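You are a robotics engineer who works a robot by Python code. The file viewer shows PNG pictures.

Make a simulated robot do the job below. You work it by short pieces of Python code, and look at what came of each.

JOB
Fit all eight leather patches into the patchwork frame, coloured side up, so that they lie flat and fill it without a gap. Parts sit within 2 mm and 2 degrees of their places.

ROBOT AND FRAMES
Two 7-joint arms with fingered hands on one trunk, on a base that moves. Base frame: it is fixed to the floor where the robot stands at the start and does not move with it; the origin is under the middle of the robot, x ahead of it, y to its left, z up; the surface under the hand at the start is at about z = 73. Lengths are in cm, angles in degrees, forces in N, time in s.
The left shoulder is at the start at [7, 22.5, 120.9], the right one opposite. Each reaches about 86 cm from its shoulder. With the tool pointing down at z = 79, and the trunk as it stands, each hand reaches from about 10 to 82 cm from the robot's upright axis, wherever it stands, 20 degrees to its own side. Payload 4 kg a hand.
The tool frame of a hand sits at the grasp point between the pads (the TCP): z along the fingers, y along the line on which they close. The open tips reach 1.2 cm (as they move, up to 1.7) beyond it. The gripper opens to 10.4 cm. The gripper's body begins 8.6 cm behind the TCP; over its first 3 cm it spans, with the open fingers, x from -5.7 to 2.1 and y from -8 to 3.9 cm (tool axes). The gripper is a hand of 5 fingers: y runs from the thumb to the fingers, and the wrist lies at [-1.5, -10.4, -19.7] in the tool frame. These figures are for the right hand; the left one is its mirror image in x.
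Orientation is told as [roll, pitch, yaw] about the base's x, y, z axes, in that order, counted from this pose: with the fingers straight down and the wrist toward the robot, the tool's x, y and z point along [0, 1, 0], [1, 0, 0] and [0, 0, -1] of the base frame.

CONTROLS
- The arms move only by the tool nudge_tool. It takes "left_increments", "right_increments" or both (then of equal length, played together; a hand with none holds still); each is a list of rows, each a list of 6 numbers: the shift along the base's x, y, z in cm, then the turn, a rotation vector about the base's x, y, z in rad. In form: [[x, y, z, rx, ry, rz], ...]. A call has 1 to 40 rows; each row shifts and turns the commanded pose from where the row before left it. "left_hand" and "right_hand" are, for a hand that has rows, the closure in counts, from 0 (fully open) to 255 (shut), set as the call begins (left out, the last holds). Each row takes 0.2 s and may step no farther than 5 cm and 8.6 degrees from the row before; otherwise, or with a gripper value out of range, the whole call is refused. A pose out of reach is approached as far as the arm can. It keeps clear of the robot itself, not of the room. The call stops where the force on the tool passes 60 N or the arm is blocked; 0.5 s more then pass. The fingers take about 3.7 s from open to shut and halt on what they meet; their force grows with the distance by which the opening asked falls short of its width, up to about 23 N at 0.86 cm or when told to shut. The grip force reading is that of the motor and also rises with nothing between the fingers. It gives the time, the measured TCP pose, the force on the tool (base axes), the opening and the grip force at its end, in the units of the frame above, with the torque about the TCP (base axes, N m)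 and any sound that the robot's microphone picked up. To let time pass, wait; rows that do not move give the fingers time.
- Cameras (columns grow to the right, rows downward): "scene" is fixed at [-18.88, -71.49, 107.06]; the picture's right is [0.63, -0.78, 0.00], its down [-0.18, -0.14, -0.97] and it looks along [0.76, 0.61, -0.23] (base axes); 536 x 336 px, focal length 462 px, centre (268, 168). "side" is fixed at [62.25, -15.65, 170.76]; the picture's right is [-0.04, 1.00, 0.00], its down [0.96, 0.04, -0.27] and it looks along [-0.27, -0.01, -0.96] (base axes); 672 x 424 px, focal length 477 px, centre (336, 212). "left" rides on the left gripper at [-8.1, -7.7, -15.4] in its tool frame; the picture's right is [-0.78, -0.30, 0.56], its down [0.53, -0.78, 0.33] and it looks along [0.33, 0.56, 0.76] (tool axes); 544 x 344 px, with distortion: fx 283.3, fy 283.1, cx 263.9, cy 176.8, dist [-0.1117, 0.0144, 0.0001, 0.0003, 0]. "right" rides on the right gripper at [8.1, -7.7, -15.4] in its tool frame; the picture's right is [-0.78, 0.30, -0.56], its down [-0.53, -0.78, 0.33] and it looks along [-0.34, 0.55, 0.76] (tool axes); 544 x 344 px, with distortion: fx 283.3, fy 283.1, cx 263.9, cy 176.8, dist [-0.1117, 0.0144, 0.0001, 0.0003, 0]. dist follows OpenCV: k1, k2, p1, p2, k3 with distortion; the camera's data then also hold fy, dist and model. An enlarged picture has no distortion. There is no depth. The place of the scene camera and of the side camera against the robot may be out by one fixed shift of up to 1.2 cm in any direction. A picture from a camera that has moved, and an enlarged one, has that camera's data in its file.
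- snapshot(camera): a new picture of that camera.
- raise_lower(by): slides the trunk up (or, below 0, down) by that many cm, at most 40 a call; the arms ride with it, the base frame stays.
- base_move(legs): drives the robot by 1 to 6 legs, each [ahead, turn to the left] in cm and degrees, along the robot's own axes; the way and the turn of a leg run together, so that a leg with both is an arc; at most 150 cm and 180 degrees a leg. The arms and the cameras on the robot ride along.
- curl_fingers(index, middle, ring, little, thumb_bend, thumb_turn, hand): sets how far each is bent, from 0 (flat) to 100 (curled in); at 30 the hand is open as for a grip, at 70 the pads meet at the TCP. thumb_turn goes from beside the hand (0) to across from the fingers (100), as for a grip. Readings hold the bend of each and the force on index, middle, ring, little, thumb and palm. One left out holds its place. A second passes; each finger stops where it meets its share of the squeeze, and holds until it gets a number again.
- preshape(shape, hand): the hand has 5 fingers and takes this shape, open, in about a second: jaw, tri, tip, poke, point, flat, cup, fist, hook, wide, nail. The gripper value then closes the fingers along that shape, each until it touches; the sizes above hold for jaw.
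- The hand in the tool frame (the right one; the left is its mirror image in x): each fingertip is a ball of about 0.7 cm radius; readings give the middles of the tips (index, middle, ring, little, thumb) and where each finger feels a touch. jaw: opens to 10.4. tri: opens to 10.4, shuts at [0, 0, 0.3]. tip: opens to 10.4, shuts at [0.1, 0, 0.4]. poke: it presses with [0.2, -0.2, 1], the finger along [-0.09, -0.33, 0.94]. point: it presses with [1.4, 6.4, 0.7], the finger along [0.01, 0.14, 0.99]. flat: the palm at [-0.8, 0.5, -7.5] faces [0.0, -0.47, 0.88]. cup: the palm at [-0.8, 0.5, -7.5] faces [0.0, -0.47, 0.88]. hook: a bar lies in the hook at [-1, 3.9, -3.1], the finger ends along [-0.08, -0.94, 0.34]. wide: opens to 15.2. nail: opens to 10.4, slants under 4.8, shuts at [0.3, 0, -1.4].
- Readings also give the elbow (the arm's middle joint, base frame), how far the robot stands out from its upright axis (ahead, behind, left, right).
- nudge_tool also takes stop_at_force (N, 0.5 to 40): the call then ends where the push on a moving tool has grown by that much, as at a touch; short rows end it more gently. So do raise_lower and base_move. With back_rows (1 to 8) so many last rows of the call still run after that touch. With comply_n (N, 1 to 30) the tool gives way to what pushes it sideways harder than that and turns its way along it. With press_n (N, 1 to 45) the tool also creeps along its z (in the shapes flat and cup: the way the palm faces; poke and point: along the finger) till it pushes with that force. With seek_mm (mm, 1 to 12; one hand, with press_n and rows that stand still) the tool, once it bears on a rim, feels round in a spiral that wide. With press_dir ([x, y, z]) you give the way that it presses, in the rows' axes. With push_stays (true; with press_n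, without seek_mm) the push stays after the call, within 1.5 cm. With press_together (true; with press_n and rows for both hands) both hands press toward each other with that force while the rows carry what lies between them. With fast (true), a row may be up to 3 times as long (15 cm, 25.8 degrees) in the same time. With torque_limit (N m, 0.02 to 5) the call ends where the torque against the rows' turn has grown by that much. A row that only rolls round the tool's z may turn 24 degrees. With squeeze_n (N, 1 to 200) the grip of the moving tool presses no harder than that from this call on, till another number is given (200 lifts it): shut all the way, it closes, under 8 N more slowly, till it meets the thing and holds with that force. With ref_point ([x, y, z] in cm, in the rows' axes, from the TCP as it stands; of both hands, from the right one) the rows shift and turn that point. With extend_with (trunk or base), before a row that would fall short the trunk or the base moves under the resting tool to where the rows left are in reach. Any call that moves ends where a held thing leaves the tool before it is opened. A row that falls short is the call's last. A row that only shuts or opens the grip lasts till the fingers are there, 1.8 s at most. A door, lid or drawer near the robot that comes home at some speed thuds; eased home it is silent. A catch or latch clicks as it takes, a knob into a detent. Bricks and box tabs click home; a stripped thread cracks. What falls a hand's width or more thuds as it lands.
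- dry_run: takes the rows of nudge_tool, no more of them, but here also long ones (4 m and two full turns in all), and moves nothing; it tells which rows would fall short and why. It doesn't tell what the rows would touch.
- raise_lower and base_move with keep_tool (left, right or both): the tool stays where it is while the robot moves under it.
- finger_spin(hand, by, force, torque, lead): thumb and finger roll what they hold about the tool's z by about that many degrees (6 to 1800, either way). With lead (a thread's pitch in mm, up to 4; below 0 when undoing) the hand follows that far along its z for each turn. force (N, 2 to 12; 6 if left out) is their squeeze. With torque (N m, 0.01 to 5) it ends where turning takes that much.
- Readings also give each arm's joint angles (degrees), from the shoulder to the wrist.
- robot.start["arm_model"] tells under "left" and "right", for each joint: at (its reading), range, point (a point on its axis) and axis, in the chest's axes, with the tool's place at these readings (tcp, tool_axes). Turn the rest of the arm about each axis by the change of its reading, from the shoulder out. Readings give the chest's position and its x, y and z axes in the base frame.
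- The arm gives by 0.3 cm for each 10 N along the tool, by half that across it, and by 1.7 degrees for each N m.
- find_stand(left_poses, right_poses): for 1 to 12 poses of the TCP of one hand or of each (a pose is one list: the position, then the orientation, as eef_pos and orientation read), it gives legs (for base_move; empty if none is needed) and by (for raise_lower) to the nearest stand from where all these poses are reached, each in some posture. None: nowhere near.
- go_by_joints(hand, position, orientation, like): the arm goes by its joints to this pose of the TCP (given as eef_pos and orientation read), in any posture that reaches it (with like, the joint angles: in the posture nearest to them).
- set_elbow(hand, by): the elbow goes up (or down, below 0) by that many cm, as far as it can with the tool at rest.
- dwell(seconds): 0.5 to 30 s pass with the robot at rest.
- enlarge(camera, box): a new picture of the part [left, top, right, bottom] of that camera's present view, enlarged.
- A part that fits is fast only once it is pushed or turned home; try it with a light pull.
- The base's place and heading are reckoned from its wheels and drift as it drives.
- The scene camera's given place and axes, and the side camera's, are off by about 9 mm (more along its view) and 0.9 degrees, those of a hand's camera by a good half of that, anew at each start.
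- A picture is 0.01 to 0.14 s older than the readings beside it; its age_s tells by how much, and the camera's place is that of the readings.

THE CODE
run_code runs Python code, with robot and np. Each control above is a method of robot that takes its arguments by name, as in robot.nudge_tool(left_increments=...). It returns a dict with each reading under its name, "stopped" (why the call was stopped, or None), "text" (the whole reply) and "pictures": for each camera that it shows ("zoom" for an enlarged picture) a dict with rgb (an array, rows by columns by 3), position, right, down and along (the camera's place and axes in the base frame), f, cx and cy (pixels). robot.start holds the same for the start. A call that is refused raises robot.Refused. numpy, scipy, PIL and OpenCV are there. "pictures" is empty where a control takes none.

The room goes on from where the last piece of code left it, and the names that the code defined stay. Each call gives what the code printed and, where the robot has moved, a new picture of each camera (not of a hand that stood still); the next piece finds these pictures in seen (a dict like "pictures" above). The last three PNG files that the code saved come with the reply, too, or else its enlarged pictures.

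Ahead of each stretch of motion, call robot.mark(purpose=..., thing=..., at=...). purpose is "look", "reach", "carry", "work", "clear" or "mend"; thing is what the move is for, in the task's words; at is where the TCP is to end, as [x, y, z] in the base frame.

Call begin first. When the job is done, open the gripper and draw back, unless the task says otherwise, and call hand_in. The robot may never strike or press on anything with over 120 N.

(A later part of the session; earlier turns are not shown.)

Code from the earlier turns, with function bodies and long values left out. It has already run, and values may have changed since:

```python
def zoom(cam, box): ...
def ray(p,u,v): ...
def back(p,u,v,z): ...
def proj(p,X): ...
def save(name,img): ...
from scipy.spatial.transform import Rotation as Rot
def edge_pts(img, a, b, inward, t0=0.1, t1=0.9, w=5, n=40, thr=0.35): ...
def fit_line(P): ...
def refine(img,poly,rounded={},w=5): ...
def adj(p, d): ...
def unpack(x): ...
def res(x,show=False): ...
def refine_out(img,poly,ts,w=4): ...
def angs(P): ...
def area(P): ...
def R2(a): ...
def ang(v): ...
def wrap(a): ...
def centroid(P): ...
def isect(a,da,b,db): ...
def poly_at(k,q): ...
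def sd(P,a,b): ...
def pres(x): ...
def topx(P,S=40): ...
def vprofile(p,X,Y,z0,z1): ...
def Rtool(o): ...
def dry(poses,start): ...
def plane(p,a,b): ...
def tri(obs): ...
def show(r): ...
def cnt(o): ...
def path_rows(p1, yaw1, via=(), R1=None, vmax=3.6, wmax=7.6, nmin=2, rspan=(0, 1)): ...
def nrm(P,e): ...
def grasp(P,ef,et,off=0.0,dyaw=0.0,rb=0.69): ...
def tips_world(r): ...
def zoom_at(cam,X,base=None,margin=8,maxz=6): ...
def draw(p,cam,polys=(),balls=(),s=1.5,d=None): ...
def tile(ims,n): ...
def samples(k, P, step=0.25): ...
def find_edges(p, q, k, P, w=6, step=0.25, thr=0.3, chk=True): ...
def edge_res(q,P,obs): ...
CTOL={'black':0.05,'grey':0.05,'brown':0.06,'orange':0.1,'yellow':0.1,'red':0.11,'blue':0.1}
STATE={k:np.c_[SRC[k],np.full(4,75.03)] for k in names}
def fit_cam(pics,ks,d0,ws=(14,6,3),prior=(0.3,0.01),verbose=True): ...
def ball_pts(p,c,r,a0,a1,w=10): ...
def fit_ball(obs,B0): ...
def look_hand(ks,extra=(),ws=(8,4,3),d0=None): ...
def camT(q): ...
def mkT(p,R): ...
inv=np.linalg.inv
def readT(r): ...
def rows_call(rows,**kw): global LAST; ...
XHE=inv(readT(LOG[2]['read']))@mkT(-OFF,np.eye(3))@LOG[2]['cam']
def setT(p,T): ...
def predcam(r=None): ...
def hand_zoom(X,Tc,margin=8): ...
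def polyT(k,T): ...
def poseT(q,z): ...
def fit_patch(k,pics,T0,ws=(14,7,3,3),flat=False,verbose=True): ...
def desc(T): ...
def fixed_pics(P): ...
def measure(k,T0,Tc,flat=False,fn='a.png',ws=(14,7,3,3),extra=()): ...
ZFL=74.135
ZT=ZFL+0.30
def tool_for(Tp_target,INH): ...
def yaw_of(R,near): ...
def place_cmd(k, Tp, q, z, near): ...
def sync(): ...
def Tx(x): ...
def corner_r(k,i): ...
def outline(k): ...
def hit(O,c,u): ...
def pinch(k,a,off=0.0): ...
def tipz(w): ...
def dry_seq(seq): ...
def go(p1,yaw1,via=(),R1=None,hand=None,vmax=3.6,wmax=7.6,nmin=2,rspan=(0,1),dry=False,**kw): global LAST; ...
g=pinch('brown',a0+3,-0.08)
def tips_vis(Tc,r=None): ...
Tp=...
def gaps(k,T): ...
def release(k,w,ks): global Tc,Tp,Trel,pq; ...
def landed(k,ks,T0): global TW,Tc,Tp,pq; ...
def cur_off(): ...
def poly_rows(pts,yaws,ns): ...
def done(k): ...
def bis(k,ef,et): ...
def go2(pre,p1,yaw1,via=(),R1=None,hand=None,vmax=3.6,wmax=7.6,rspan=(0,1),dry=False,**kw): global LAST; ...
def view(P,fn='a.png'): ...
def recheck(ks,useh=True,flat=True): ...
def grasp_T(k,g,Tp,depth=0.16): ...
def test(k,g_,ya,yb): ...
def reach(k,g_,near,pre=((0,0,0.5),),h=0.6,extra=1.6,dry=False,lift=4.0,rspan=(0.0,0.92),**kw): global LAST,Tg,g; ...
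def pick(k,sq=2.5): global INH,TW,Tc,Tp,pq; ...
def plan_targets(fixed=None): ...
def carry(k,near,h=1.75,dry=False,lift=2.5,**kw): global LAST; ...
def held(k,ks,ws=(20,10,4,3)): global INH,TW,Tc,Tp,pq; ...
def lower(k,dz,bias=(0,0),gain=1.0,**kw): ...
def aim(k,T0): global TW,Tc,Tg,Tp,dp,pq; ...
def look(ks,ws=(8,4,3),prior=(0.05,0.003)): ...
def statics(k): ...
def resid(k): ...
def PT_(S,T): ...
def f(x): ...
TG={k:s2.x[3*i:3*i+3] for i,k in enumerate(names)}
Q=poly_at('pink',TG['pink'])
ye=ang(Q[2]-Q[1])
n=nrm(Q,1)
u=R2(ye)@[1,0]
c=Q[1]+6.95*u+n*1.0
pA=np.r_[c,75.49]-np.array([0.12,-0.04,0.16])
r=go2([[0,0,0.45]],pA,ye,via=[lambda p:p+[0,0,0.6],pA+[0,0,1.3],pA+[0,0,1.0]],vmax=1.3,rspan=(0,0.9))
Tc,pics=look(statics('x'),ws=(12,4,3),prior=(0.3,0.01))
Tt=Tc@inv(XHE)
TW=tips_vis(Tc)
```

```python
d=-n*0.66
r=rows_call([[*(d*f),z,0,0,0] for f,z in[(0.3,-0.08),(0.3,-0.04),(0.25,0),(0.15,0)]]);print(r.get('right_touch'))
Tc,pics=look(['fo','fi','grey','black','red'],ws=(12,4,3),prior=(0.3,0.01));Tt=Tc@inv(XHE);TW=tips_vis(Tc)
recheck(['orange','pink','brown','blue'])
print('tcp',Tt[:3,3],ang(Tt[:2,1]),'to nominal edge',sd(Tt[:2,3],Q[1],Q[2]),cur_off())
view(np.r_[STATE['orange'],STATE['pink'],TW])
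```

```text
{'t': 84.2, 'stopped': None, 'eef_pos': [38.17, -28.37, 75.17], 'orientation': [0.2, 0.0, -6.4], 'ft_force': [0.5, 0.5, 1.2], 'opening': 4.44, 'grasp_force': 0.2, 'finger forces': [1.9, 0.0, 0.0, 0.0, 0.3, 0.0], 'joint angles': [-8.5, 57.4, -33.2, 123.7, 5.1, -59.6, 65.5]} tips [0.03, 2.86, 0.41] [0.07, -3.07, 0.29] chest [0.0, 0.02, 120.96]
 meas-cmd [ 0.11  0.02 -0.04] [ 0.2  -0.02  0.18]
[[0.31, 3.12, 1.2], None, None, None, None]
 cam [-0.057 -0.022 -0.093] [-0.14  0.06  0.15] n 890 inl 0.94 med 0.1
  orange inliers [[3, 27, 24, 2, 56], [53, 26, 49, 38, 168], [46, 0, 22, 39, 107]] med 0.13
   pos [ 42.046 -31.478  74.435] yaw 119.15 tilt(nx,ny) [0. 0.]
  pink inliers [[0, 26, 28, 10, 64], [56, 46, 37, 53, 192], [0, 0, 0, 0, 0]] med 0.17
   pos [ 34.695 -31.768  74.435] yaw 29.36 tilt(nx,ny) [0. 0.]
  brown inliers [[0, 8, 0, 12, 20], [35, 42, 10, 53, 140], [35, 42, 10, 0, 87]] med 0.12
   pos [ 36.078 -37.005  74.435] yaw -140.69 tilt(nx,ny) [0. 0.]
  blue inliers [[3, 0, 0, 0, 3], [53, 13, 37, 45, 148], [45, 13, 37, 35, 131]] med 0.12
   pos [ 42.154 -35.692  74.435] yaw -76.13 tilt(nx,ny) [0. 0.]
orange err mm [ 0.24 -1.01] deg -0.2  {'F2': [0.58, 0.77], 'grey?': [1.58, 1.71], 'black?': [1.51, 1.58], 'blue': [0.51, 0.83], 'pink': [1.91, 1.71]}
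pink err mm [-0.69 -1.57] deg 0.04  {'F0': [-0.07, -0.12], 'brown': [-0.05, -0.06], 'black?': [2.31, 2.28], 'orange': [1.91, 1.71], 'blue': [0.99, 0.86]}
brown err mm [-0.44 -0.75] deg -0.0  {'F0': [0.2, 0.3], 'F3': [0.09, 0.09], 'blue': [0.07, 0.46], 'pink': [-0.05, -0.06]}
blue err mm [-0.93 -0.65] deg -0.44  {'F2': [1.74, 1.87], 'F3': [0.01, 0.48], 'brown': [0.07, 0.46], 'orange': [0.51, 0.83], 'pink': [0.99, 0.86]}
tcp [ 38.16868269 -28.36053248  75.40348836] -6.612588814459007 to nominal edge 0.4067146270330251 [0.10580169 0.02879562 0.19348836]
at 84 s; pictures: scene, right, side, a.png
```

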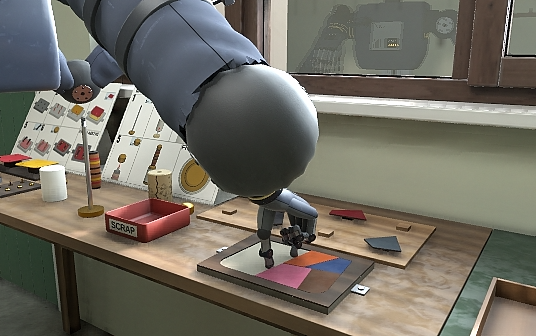

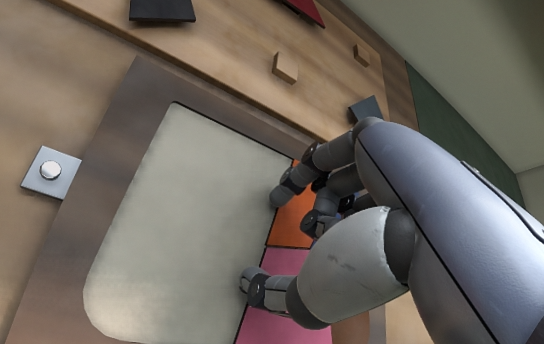

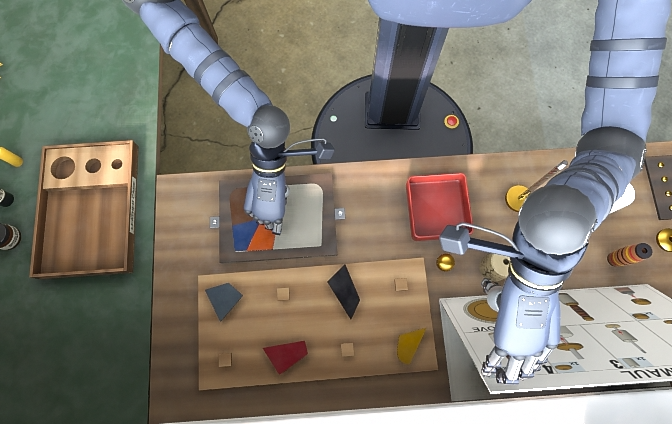

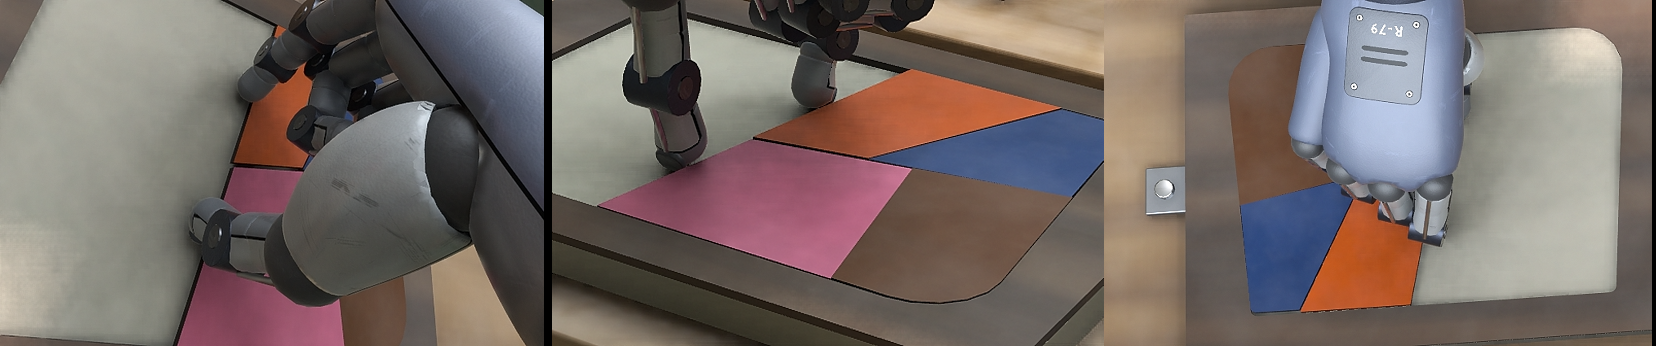

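```python
def grasp_T(k,g,Tp,depth=0.16):
    zi,zt=tipz(g['w']);v=np.r_[g['v'],0];z=np.array([0,0,-1.]);R=np.array([np.cross(v,z),v,z]).T
    R=R@Rot.from_euler('y',-g.get('lean',0),degrees=True).as_matrix()@Rot.from_euler('x',-np.arctan2(0.75*(zi-zt),g['w']+1.3)).as_matrix()
    p=np.r_[g['mid'],-depth]-R@np.array([0.01,-0.17,(zi+zt)/2])
    return Tp@mkT(p,R)
gr=pinch('red',bis('red',2,0),-0.12);print(gr)
test('red',gr,24,-76)
reach('red',gr,24,pre=[[*(n*0.3),0.03],[*(n*0.5),0.3]],lift=3.0)
recheck(['orange','pink','brown','blue'],useh=False)
```

```text
{'bf': array([2.7355552 , 1.27323217]), 'bt': array([-2.62178587, -1.13888429]), 'v': array([0.91183786, 0.41055051]), 'mid': array([0.10247656, 0.08770146]), 'w': np.float64(4.455322050151036), 'yaw': np.float64(24.239421651760306), 'af': np.float64(12.982848735219193), 'at': np.float64(-12.982848735219164), 'mf': np.float64(2.446851911499807), 'mt': np.float64(3.775740752827663)}
red 0 24 -76 wrist [ 56.7 -31.2  94.7] (17, 'every row is in reach')
{'t': 87.6, 'stopped': None, 'eef_pos': [65.9, -25.25, 75.58], 'orientation': [0.3, -1.0, 24.3], 'ft_force': [0.4, 0.0, 1.1], 'opening': 6.12, 'grasp_force': 0.0, 'finger forces': [0.0, 0.1, 0.0, 0.0, 0.0, 0.1], 'joint angles': [42.1, 32.7, -46.9, 63.0, 56.5, -44.5, -9.3]} tips [-0.02, 3.8, 0.43] [0.01, -3.95, 0.3] chest [0.04, -0.0, 120.96]
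 cam [0.124 0.028 0.007] [0.07 0.1  0.15] n 226 inl 0.98 med 0.1
  red inliers [[44, 14, 48, 30, 138], [46, 14, 32, 43, 135], [25, 14, 20, 0, 59]] med 0.08
   pos [ 65.711 -25.565  75.03 ] yaw 0.02 tilt(nx,ny) [0. 0.]
tips in patch [[3.837, 1.705, 0.457], [-3.247, -1.441, 0.43]] left [-0.101 -0.017 -0.616]
  orange inliers [[53, 27, 53, 38, 172], [49, 27, 54, 36, 167]] med 0.09
   pos [ 42.041 -31.488  74.435] yaw 119.31 tilt(nx,ny) [0. 0.]
  pink inliers [[56, 46, 37, 53, 192], [56, 46, 37, 53, 192]] med 0.09
   pos [ 34.691 -31.771  74.435] yaw 29.33 tilt(nx,ny) [0. 0.]
  brown inliers [[35, 42, 10, 53, 140], [19, 0, 10, 53, 82]] med 0.16
   pos [ 36.076 -37.006  74.435] yaw -140.70 tilt(nx,ny) [0. 0.]
  blue inliers [[53, 13, 37, 45, 148], [49, 0, 0, 30, 79]] med 0.14
   pos [ 42.154 -35.692  74.435] yaw -76.00 tilt(nx,ny) [0. 0.]
orange err mm [ 0.19 -1.11] deg -0.04  {'F2': [0.69, 0.73], 'grey?': [1.75, 1.74], 'black?': [1.74, 1.75], 'blue': [0.42, 0.76], 'pink': [1.77, 1.69]}
pink err mm [-0.74 -1.59] deg 0.0  {'F0': [-0.14, -0.14], 'brown': [-0.08, -0.05], 'black?': [2.32, 2.33], 'orange': [1.77, 1.69], 'blue': [0.97, 0.87]}
brown err mm [-0.46 -0.76] deg -0.0  {'F0': [0.18, 0.28], 'F3': [0.08, 0.09], 'blue': [0.15, 0.42], 'pink': [-0.08, -0.05]}
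blue err mm [-0.93 -0.65] deg -0.31  {'F2': [1.74, 1.82], 'F3': [0.09, 0.43], 'brown': [0.15, 0.42], 'orange': [0.42, 0.76], 'pink': [0.97, 0.87]}
at 88 s; pictures: scene, right, side, a.png
```

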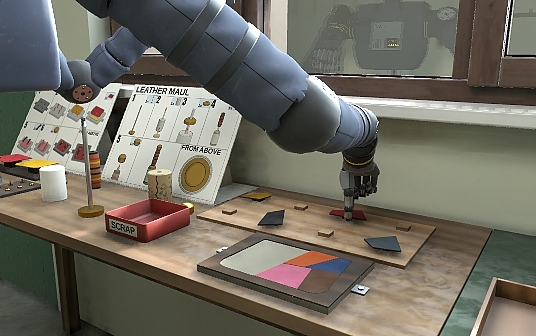

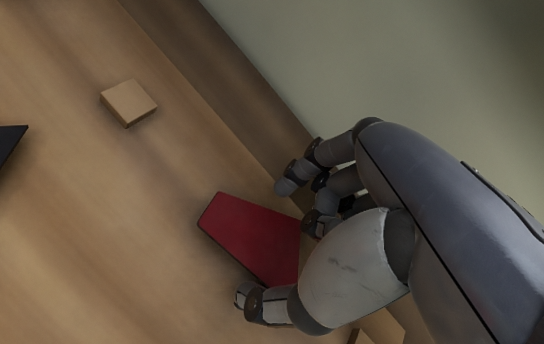

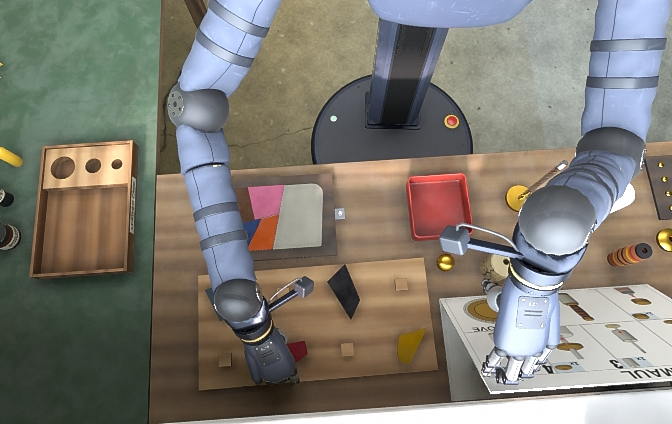

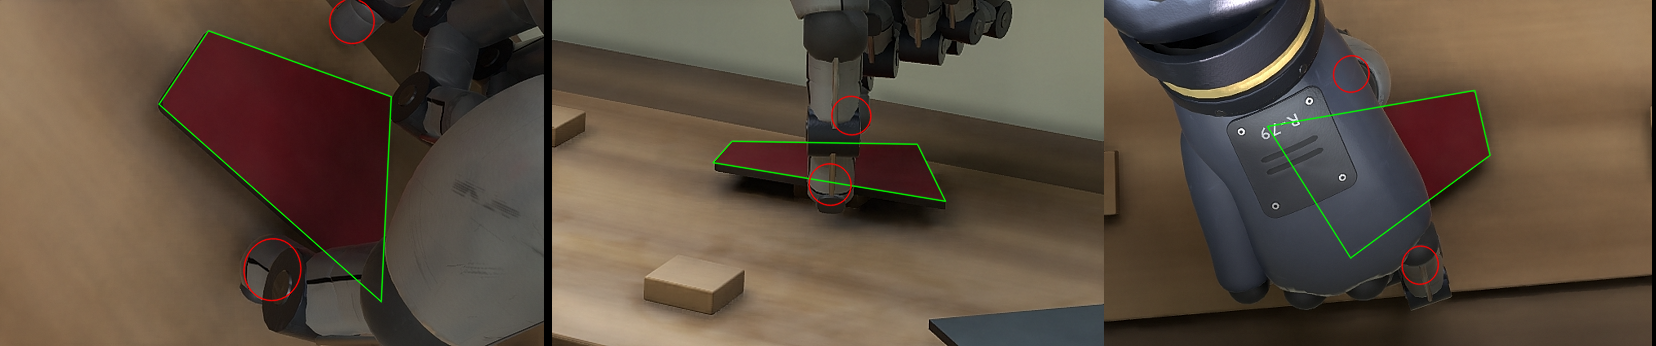

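```python
print(pick('red',sq=2.0))
```

```text
{'t': 88.6, 'stopped': None, 'eef_pos': [65.73, -25.45, 75.04], 'orientation': [0.2, -1.0, 24.2], 'ft_force': [0.5, 0.2, 0.8], 'opening': 6.12, 'grasp_force': 0.0, 'finger forces': [0.0, 0.0, 0.1, 0.1, 1.1, 0.0], 'joint angles': [41.7, 32.3, -46.9, 62.0, 56.7, -43.7, -10.0]} tips [-0.02, 3.8, 0.43] [0.01, -3.95, 0.3] chest [0.03, -0.0, 120.96]
 rows 3 meas-cmd [ 0.01 -0.03  0.01] [ 0.11  0.25 -0.04]
 cam [ 0.061 -0.076  0.141] [ 0.17 -0.01  0.18] n 207 inl 0.99 med 0.12
  red inliers [[44, 14, 45, 17, 121], [45, 14, 31, 43, 133], [24, 14, 19, 0, 57]] med 0.07
   pos [ 65.711 -25.565  75.03 ] yaw 0.03 tilt(nx,ny) [0. 0.]
tips in patch [[3.769, 1.658, -0.195], [-3.316, -1.484, -0.225]] left [-0.032  0.028  0.038]
{'t': 90.4, 'stopped': None, 'eef_pos': [65.77, -25.46, 75.07], 'orientation': [0.2, -0.8, 24.2], 'ft_force': [-1.0, -0.4, 2.2], 'opening': 3.87, 'grasp_force': 2.1, 'finger forces': [2.1, 0.1, 0.0, 0.0, 4.3, 0.0], 'joint angles': [41.8, 32.4, -47.0, 62.1, 56.6, -43.9, -9.9]} tips [0.02, 2.29, 0.41] [-0.05, -3.23, 0.31] chest [-0.01, 0.01, 120.96]
 meas-cmd [ 0.05 -0.04  0.04] [ 0.02  0.44 -0.04]
[[-0.12, 1.75, 0.3], None, None, None, [0.05, -3.3, 0.69]] [-0.88, -0.44, 1.89]
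 cam [ 0.041 -0.084  0.02 ] [0.1  0.03 0.02] n 33 inl 1.0 med 0.07
 cam moved [-0.002  0.038  0.138]
  red inliers [[29, 0, 44, 1, 98], [46, 14, 32, 41, 133], [19, 14, 11, 0, 54]] med 0.14
   pos [ 65.414 -25.749  75.044] yaw -0.09 tilt(nx,ny) [-1.17 -0.26]
in hand pos [-0.047 -0.614  0.253] yaw 114.32 tilt(nx,ny) [ 0.46 -0.27]
tips in patch [[2.617, 1.258, -0.17], [-2.383, -1.08, -0.044]]
True
at 90 s; pictures: scene, right, side, a.png
```

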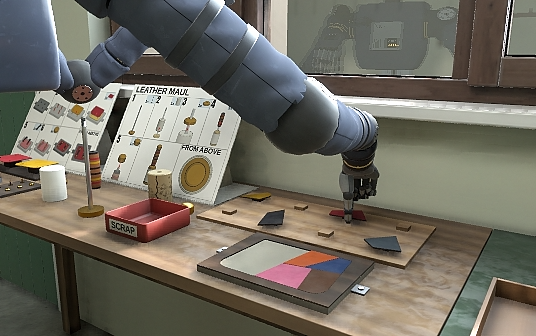

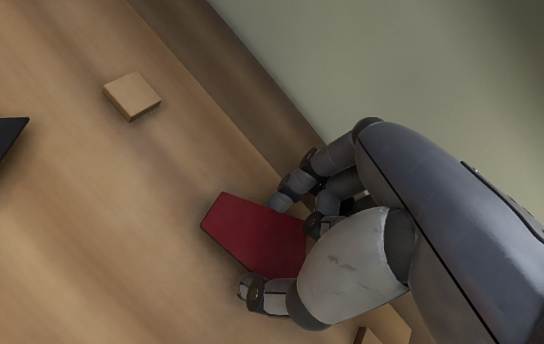

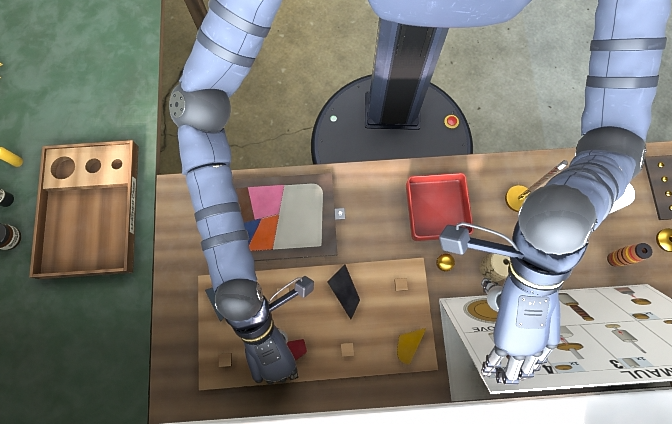

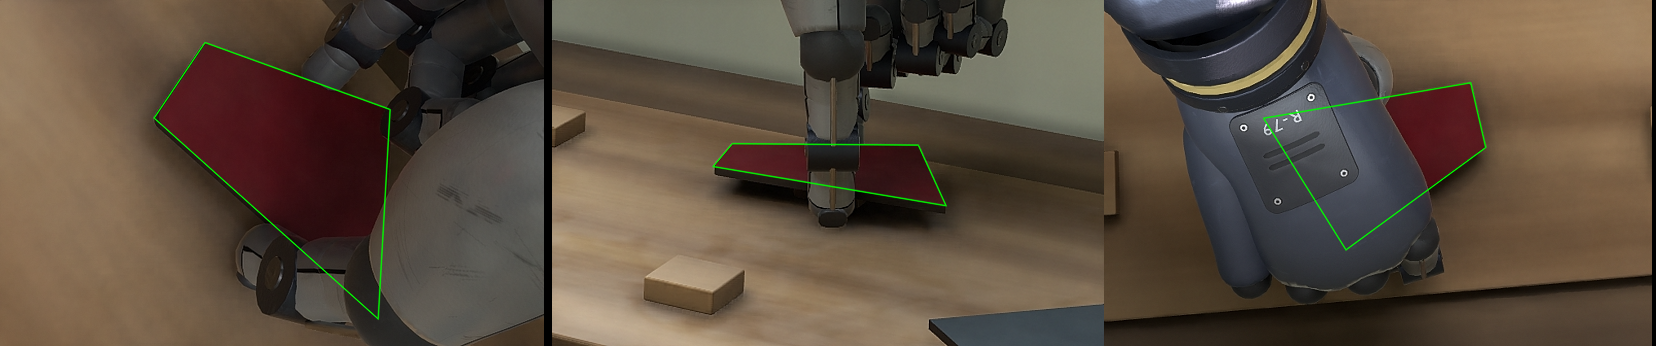

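```python
GOAL=plan_targets()
for k in GOAL: print(k,np.round(GOAL[k]-TG[k],3),gaps(k,poseT(GOAL[k],ZT)))
GOAL['red']=TG['red']+np.r_[R2(-76)@[0.035,0.04],0];print(gaps('red',poseT(GOAL['red'],ZT)))
OFFP=np.array([0.13,-0.07,0.18])
chk=carry('red',-76,h=1.9,dry=True,lift=2.2);print(chk)
if 'every row' in chk[2]: carry('red',-76,h=1.9,lift=2.2,squeeze_n=1.5);resid('red')
```

```text
grey [ 0.002 -0.041 -0.062] {'F2': [0.75, 0.83], 'black?': [0.54, 0.54], 'orange': [1.36, 1.31], 'red?': [1.07, 1.02]}
black [ 0.014 -0.088 -0.046] {'F0': [0.78, 0.88], 'grey?': [0.94, 1.02], 'orange': [0.85, 0.84], 'pink': [1.49, 1.44], 'yellow?': [1.47, 1.47]}
red [-0.008 -0.01  -0.09 ] {'F1': [0.74, 0.92], 'F2': [0.76, 0.8], 'grey?': [0.55, 0.67], 'yellow?': [0.53, 0.51]}
yellow [ 0.01  -0.056 -0.179] {'F0': [0.74, 0.82], 'F1': [1.24, 1.35], 'black?': [-0.02, 0.29], 'red?': [0.7, 0.94]}
{'F1': [0.96, 1.0], 'F2': [0.26, 0.26], 'grey?': [0.23, 0.25], 'yellow?': [0.9, 0.97]}
(20, np.float64(-76.35659300482638), 'every row is in reach')
{'t': 94.8, 'stopped': None, 'eef_pos': [40.36, -22.4, 76.24], 'orientation': [0.4, 0.3, -76.2], 'ft_force': [0.8, 0.3, -0.2], 'opening': 3.88, 'grasp_force': 1.4, 'finger forces': [2.5, 0.1, 0.0, 0.0, 2.4, 0.0], 'joint angles': [1.4, 9.1, -25.7, 111.0, -29.6, -112.9, 90.9]} tips [0.02, 2.29, 0.41] [0.04, -3.18, 0.3] chest [0.03, -0.0, 120.97]
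[[-0.12, 1.75, 0.34], None, None, None, [-0.12, -2.52, 0.38]]
 cam [ 0.138  0.07  -0.047] [-0.15 -0.01  0.01] n 1459 inl 0.97 med 0.13
  red inliers [[28, 14, 44, 13, 106], [49, 0, 4, 20, 93], [29, 13, 28, 0, 72]] med 0.19
   pos [ 40.07  -21.882  76.373] yaw -101.45 tilt(nx,ny) [ 0.09 -0.64]
in hand pos [-0.074 -0.567  0.14 ] yaw 115.16 tilt(nx,ny) [0.29 0.22]
tips in patch [[2.547, 1.302, -0.258], [-2.413, -1.006, -0.169]] bottoms [75.38 75.43] vis-cmd [ 0.024 -0.008  0.104]
to goal [ 0.124 -0.01 ] 0.77 {'F1': [0.26, 1.42], 'F2': [1.26, 1.6], 'grey?': [0.41, 1.31], 'yellow?': [0.33, -0.35]}
   res [(29, 0.11), (14, -0.73), (48, -0.04), (15, 0.25)]
   res [(54, 0.01), (1, 2.38), (18, 2.46), (20, -0.11)]
   res [(29, 0.16), (14, 0.36), (29, 0.36)]
at 95 s; pictures: scene, right, side, a.png
```

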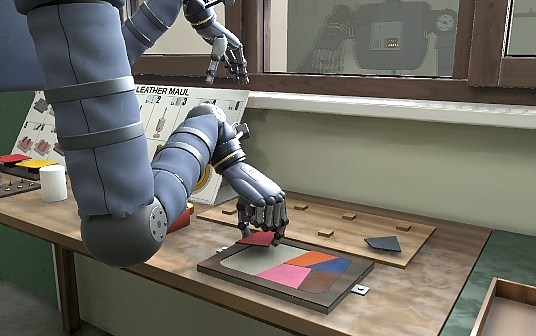

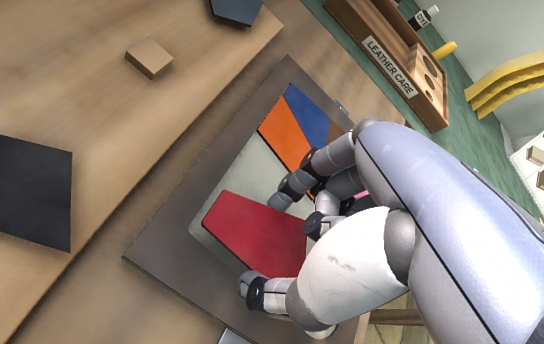

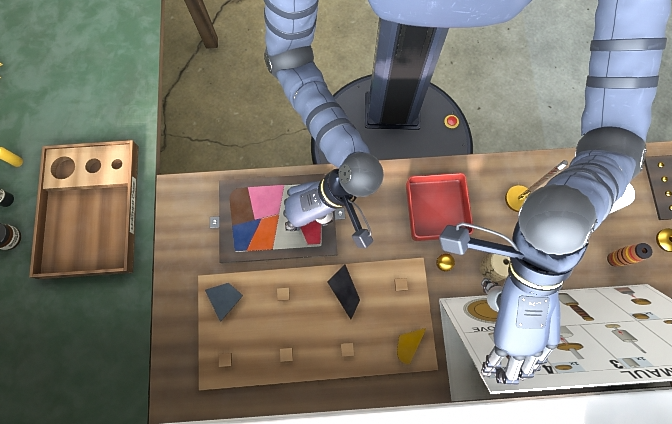

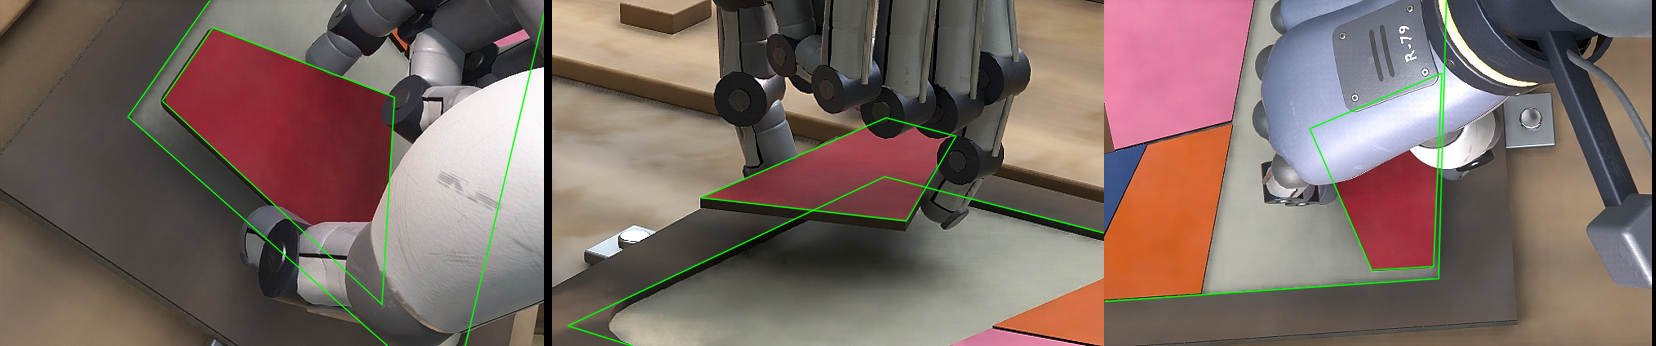

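```python
CTOL['red']=0.15
r=lower('red',-0.42,gain=0.85);held('red',statics('red'))
dz=74.65-(TW[1,2]-0.8)
r=lower('red',max(dz,-0.42),gain=0.9);held('red',statics('red'));resid('red');print(r.get('right_touch'))
```

```text
{'t': 95.8, 'stopped': None, 'eef_pos': [40.33, -22.41, 75.9], 'orientation': [0.5, 0.4, -75.6], 'ft_force': [-0.2, 0.5, -0.3], 'opening': 3.88, 'grasp_force': 1.9, 'finger forces': [2.4, 0.0, 0.0, 0.0, 2.5, 0.0], 'joint angles': [1.4, 9.2, -25.7, 110.3, -29.3, -112.0, 90.9]} tips [0.02, 2.29, 0.41] [0.04, -3.18, 0.3] chest [0.03, 0.01, 120.97]
 rows 3 meas-cmd [-0.03  0.01 -0.09] [ 0.13 -0.    0.1 ]
 cam [-0.054 -0.08  -0.029] [-0.17  0.18  0.05] n 1438 inl 0.95 med 0.14
  red inliers [[28, 14, 44, 15, 107], [52, 0, 15, 44, 137], [28, 14, 28, 0, 71]] med 0.15
   pos [ 40.226 -21.934  75.98 ] yaw -101.00 tilt(nx,ny) [ 0.14 -0.58]
in hand pos [-0.078 -0.562  0.153] yaw 115.21 tilt(nx,ny) [0.33 0.17]
tips in patch [[2.539, 1.305, -0.248], [-2.419, -1.007, -0.155]] bottoms [75.   75.05] vis-cmd [ 0.082 -0.043  0.144]
to goal [-0.033  0.041] 0.32 {'F1': [1.13, 1.64], 'F2': [-0.12, 0.02], 'grey?': [-0.48, -0.1], 'yellow?': [1.22, 0.98]}
{'t': 96.9, 'stopped': None, 'eef_pos': [40.4, -22.32, 75.5], 'orientation': [0.4, 0.4, -75.2], 'ft_force': [0.5, -0.7, 0.2], 'opening': 3.88, 'grasp_force': 1.6, 'finger forces': [2.4, 0.0, 0.0, 0.1, 2.5, 0.1], 'joint angles': [1.0, 9.3, -25.8, 109.9, -29.3, -111.1, 91.1]} tips [0.02, 2.29, 0.41] [0.04, -3.18, 0.3] chest [0.03, 0.01, 120.97]
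 rows 3 meas-cmd [ 0.07  0.06 -0.08] [0.11 0.09 0.21]
 cam [0.025 0.012 0.013] [-0.14  0.07  0.1 ] n 1347 inl 0.96 med 0.14
  red inliers [[28, 14, 43, 13, 107], [52, 0, 17, 44, 137], [28, 14, 28, 0, 71]] med 0.1
   pos [ 40.206 -21.852  75.534] yaw -100.48 tilt(nx,ny) [ 0.34 -0.64]
in hand pos [-0.071 -0.55   0.161] yaw 115.11 tilt(nx,ny) [0.53 0.27]
tips in patch [[2.533, 1.291, -0.235], [-2.428, -1.014, -0.15]] bottoms [74.56 74.62] vis-cmd [0.086 0.012 0.108]
to goal [-0.013 -0.04 ] -0.19 {'F1': [0.71, 0.47], 'F2': [0.15, 0.06], 'grey?': [0.65, 0.44], 'yellow?': [1.07, 1.33]}
   res [(29, 0.04), (14, -0.2), (48, 0.02), (16, -0.02)]
   res [(58, 0.03), (35, 1.13), (44, 0.05)]
   res [(28, 0.04), (14, 0.17), (29, 0.1)]
[[-0.08, 1.85, 0.32], None, None, None, [-0.13, -2.58, 0.24]]
at 97 s; pictures: scene, right, side, a.png
```

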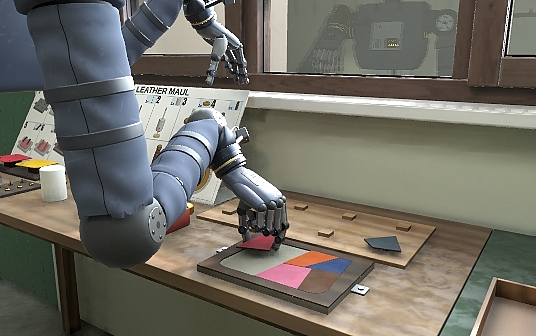

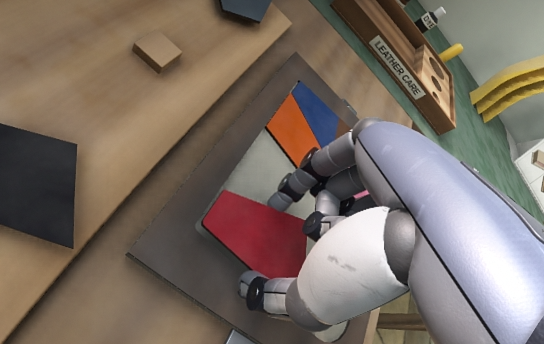

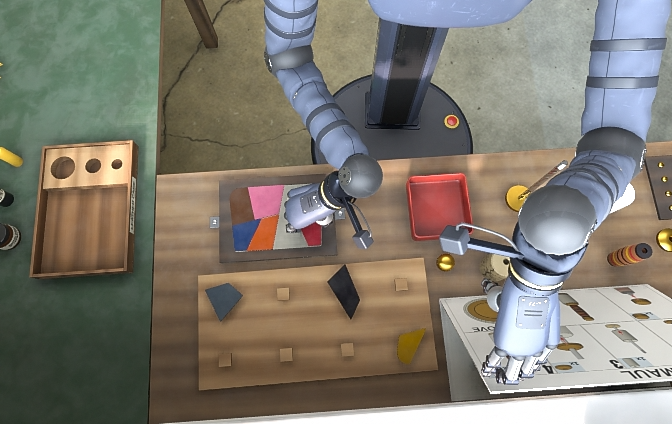

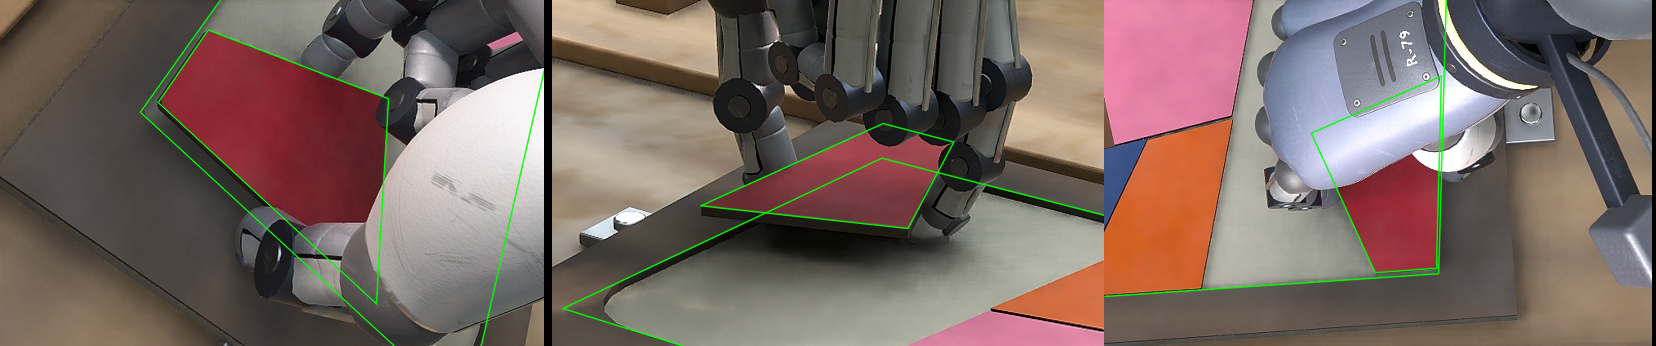

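```python
release('red',g['w']+0.6,statics('red'))
```

```text
{'t': 98.2, 'stopped': None, 'eef_pos': [40.43, -22.35, 75.5], 'orientation': [0.4, 0.4, -75.2], 'ft_force': [-0.8, 0.1, -0.7], 'opening': 6.14, 'grasp_force': 0.1, 'finger forces': [0.0, 0.0, 0.0, 0.1, 0.0, 0.1], 'joint angles': [1.0, 9.3, -25.8, 109.9, -29.2, -111.0, 91.1]} tips [0.05, 3.69, 0.41] [0.12, -3.8, 0.4] chest [0.03, 0.01, 120.97]
 meas-cmd [ 0.1   0.03 -0.08] [0.11 0.09 0.21]
 cam [0.018 0.055 0.011] [-0.05  0.06  0.03] n 1362 inl 0.95 med 0.14
  red inliers [[38, 14, 48, 31, 133], [60, 14, 48, 44, 166], [30, 14, 30, 0, 74]] med 0.1
   pos [ 40.145 -21.915  74.438] yaw -99.63 tilt(nx,ny) [-0.05  0.06]
to target [0.001 0.047] -1.05 corner z [74.43 74.44 74.44 74.44]
gaps mm {'F1': [1.98, 0.5], 'F2': [1.08, 0.61], 'grey?': [0.89, -0.3], 'yellow?': [-0.32, 0.76]}
shift in tool axes [-0.084  0.05   1.094] turn 0.85
at 98 s; pictures: scene, right, side, a.png
```

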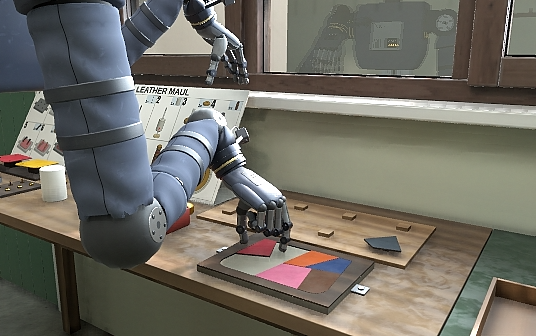

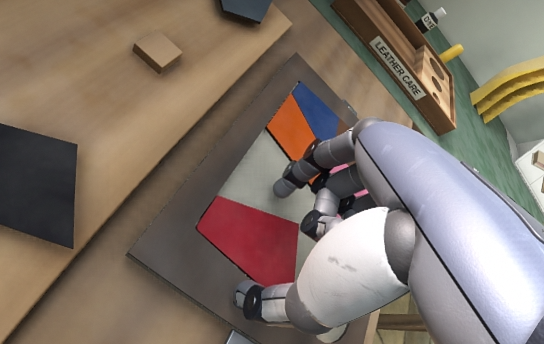

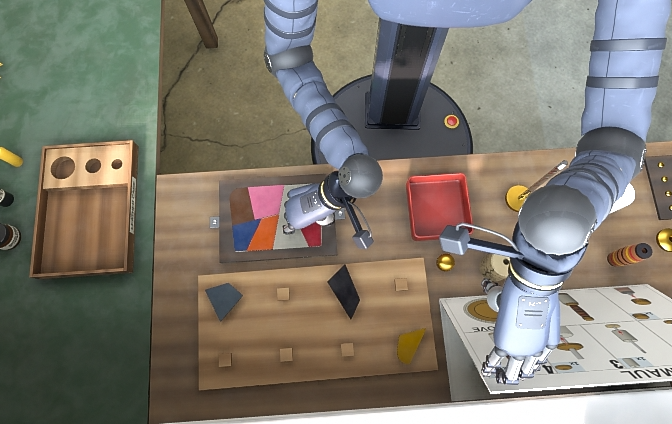

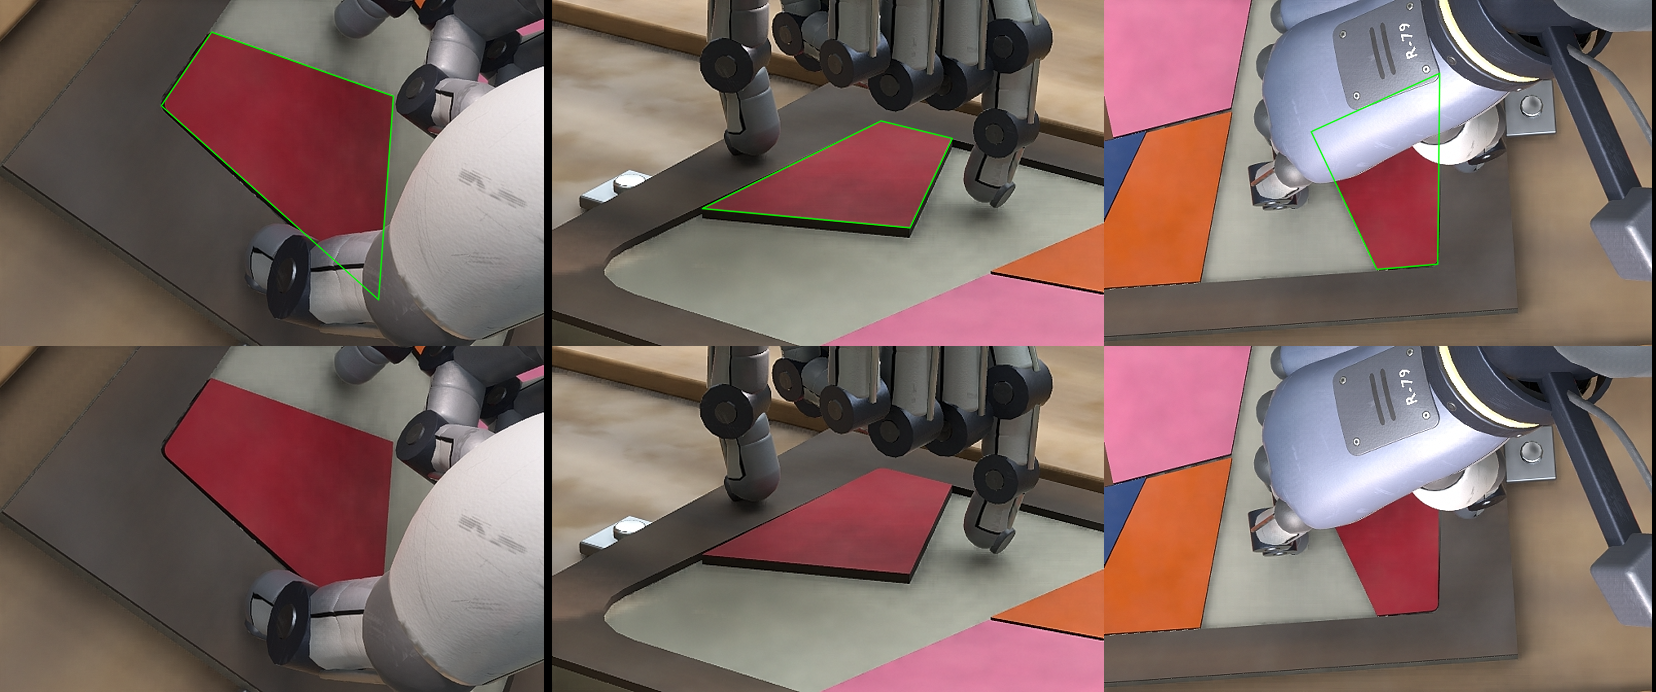

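```python
done('red')
P=STATE['red'][:,:2];n=nrm(P,3);cp=P[3]+0.40*(P[0]-P[3]);dd=R2(38)@[1,0];print(cp,n)
R1=Rtool([0,3.2,-66.0])
low=np.r_[cp-dd*0.95,ZFL+0.12]
pA=low-R1@np.array([0.03,4.1,1.22])-np.array([0.09,-0.02,0.13]);print(pA)
robot.mark(purpose='work',thing='red leather patch',at=(pA+np.r_[dd*0.6,0]).tolist())
args=dict(pre=[[0,0,0.4]],p1=pA,yaw1=-66.0,via=[lambda p:p+[-0.5,0,0.5],pA+[-0.3,-0.5,1.1],pA+[0,0,0.9]],R1=R1,vmax=1.2,rspan=(0,0.85))
chk=go2(**args,dry=True);print(chk)
if 'every' in chk[1]:
    r=go2(**args)
    landed('red',statics('red'),Tp);P=polyT('red',Tp)[:,:2];Tt=Tc@inv(XHE);nl=Tt@[0.03,4.1,1.22,1]
    print('tips',TW,'nail',nl,sd(nl[:2],P[3],P[0]),sd(TW[0,:2],P[3],P[0]),cur_off())
```

```text
[ 37.36686575 -23.23790638] [-0.88919592 -0.45752663]
[ 34.86352882 -20.13750517  75.5719659 ]
(9, 'every row is in reach')
{'t': 100.3, 'stopped': None, 'eef_pos': [34.84, -19.92, 75.56], 'orientation': [0.3, 3.2, -65.9], 'ft_force': [0.2, -0.2, -0.1], 'opening': 6.15, 'grasp_force': 0.1, 'finger forces': [0.0, 0.0, 0.0, 0.0, 0.1, 0.0], 'joint angles': [-7.5, 12.7, -30.1, 120.2, -28.2, -109.4, 88.5]} tips [0.05, 3.69, 0.41] [0.1, -3.86, 0.31] chest [-0.04, 0.03, 120.89]
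 rows 9 meas-cmd [-0.02  0.22 -0.01] None
 cam [-0.012 -0.088  0.065] [-0.02  0.07 -0.  ] n 1488 inl 0.94 med 0.12
  red inliers [[60, 14, 48, 44, 166], [34, 14, 48, 31, 127], [60, 14, 48, 44, 166]] med 0.08
   pos [ 40.14  -21.915  74.437] yaw -99.61 tilt(nx,ny) [-0.01 -0.  ]
to target [0.006 0.047] -1.07 corner z [74.44 74.44 74.44 74.44]
gaps mm {'F1': [2.0, 0.48], 'F2': [1.13, 0.65], 'grey?': [0.93, -0.29], 'yellow?': [-0.38, 0.72]}
tips [[ 36.51386045 -23.38767469  75.11545293]
 [ 33.48775757 -16.48922145  75.63414778]] nail [ 36.64720082 -23.72726836  74.28389025   1.        ] 0.8593678008314415 0.8224037979088872 [0.11019954 0.07217537 0.15726028]
at 100 s; pictures: scene, right, side, a.png
```

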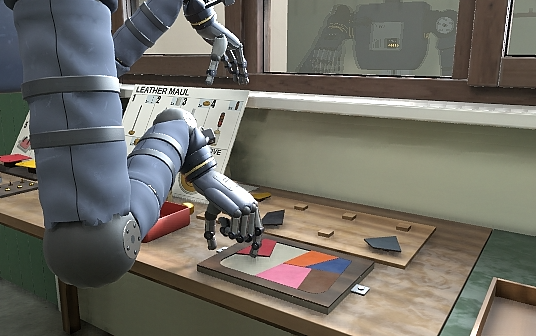

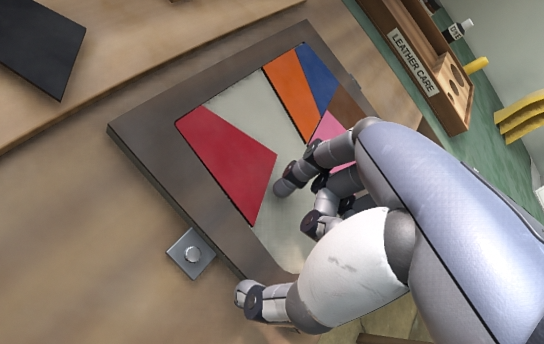

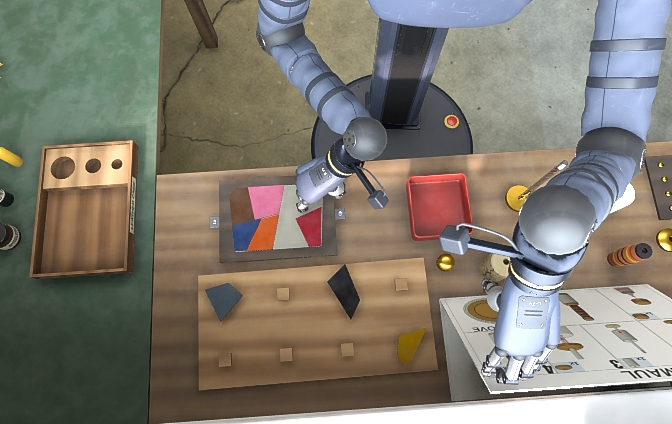

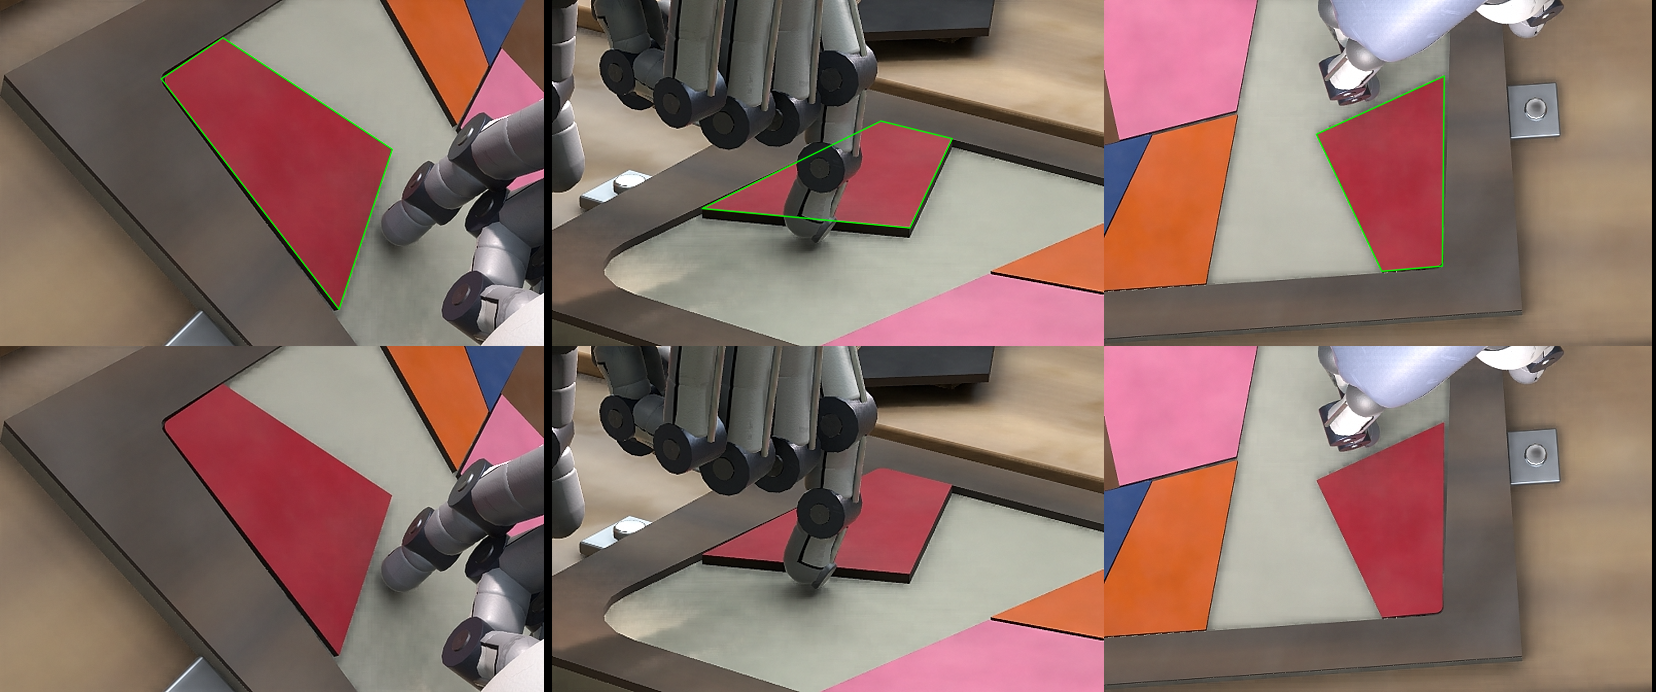

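```python
d=R2(42)@[0.6,0]
r=rows_call([[*(d*f),z,0,0,0] for f,z in[(0.3,-0.09),(0.3,-0.04),(0.25,0),(0.15,0)]]);print(r.get('right_touch'))
landed('red',statics('red'),poseT(TG['red'],ZT));P=polyT('red',Tp)[:,:2];Tt=Tc@inv(XHE);nl=Tt@[0.03,4.1,1.22,1]
print('nail',nl,sd(nl[:2],P[3],P[0]),cur_off())
done('red')
for lean in(8,12,15):
    test('yellow',dict(pinch('yellow',bis('yellow',1,3)),lean=lean),73,-98)
```

```text
{'t': 101.4, 'stopped': None, 'eef_pos': [35.29, -19.59, 75.43], 'orientation': [0.1, 3.0, -65.9], 'ft_force': [-0.8, -1.2, 2.1], 'opening': 6.12, 'grasp_force': 0.0, 'finger forces': [1.3, 0.1, 0.0, 0.0, 0.0, 0.0], 'joint angles': [-6.8, 12.1, -30.4, 119.3, -28.5, -109.4, 88.5]} tips [0.05, 3.69, 0.41] [0.1, -3.86, 0.31] chest [-0.04, 0.02, 120.89]
 meas-cmd [-0.02  0.15 -0.01] [-0.14 -0.17  0.09]
[[0.32, 4.02, 1.29], None, None, None, None]
 cam [ 0.107 -0.048  0.031] [-0.11 -0.12  0.09] n 1492 inl 0.95 med 0.11
  red inliers [[60, 14, 48, 39, 163], [35, 14, 48, 31, 128], [60, 14, 48, 39, 164]] med 0.07
   pos [ 40.168 -21.903  74.437] yaw -99.59 tilt(nx,ny) [-0.03  0.  ]
to target [-0.022  0.035] -1.09 corner z [74.43 74.44 74.44 74.44]
gaps mm {'F1': [1.89, 0.36], 'F2': [0.85, 0.36], 'grey?': [0.92, -0.32], 'yellow?': [-0.08, 1.03]}
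nail [ 37.01122978 -23.37754057  74.19830926   1.        ] 0.40601604115767886 [0.03169267 0.02361731 0.19745708]
yellow 8 73 -98 wrist [ 58.8 -12.   94.7] (23, "right hand would fall short: row 19, 20, 21, 22, 23 (row 19: the arm would meet the robot's body; short by 1.6 cm and 8.0 degrees; another posture of the arm reaches the last pose; with extend_with the robot looks for a place from which the rows are in reach)")
yellow 12 73 -97 wrist [ 57.5 -11.6  94.6] (24, "right hand would fall short: row 20, 21, 22, 23, 24 (row 20: the arm would meet the robot's body; short by 2.9 cm and 14.0 degrees; another posture of the arm reaches the last pose; with extend_with the robot looks for a place from which the rows are in reach)")
yellow 15 73 -97 wrist [ 56.5 -11.3  94.4] (24, "right hand would fall short: row 20, 21, 22, 23, 24 (row 20: the arm would meet the robot's body; short by 3.7 cm and 19.0 degrees; another posture of the arm reaches the last pose; with extend_with the robot looks for a place from which the rows are in reach)")
at 101 s; pictures: scene, right, side, a.png
```

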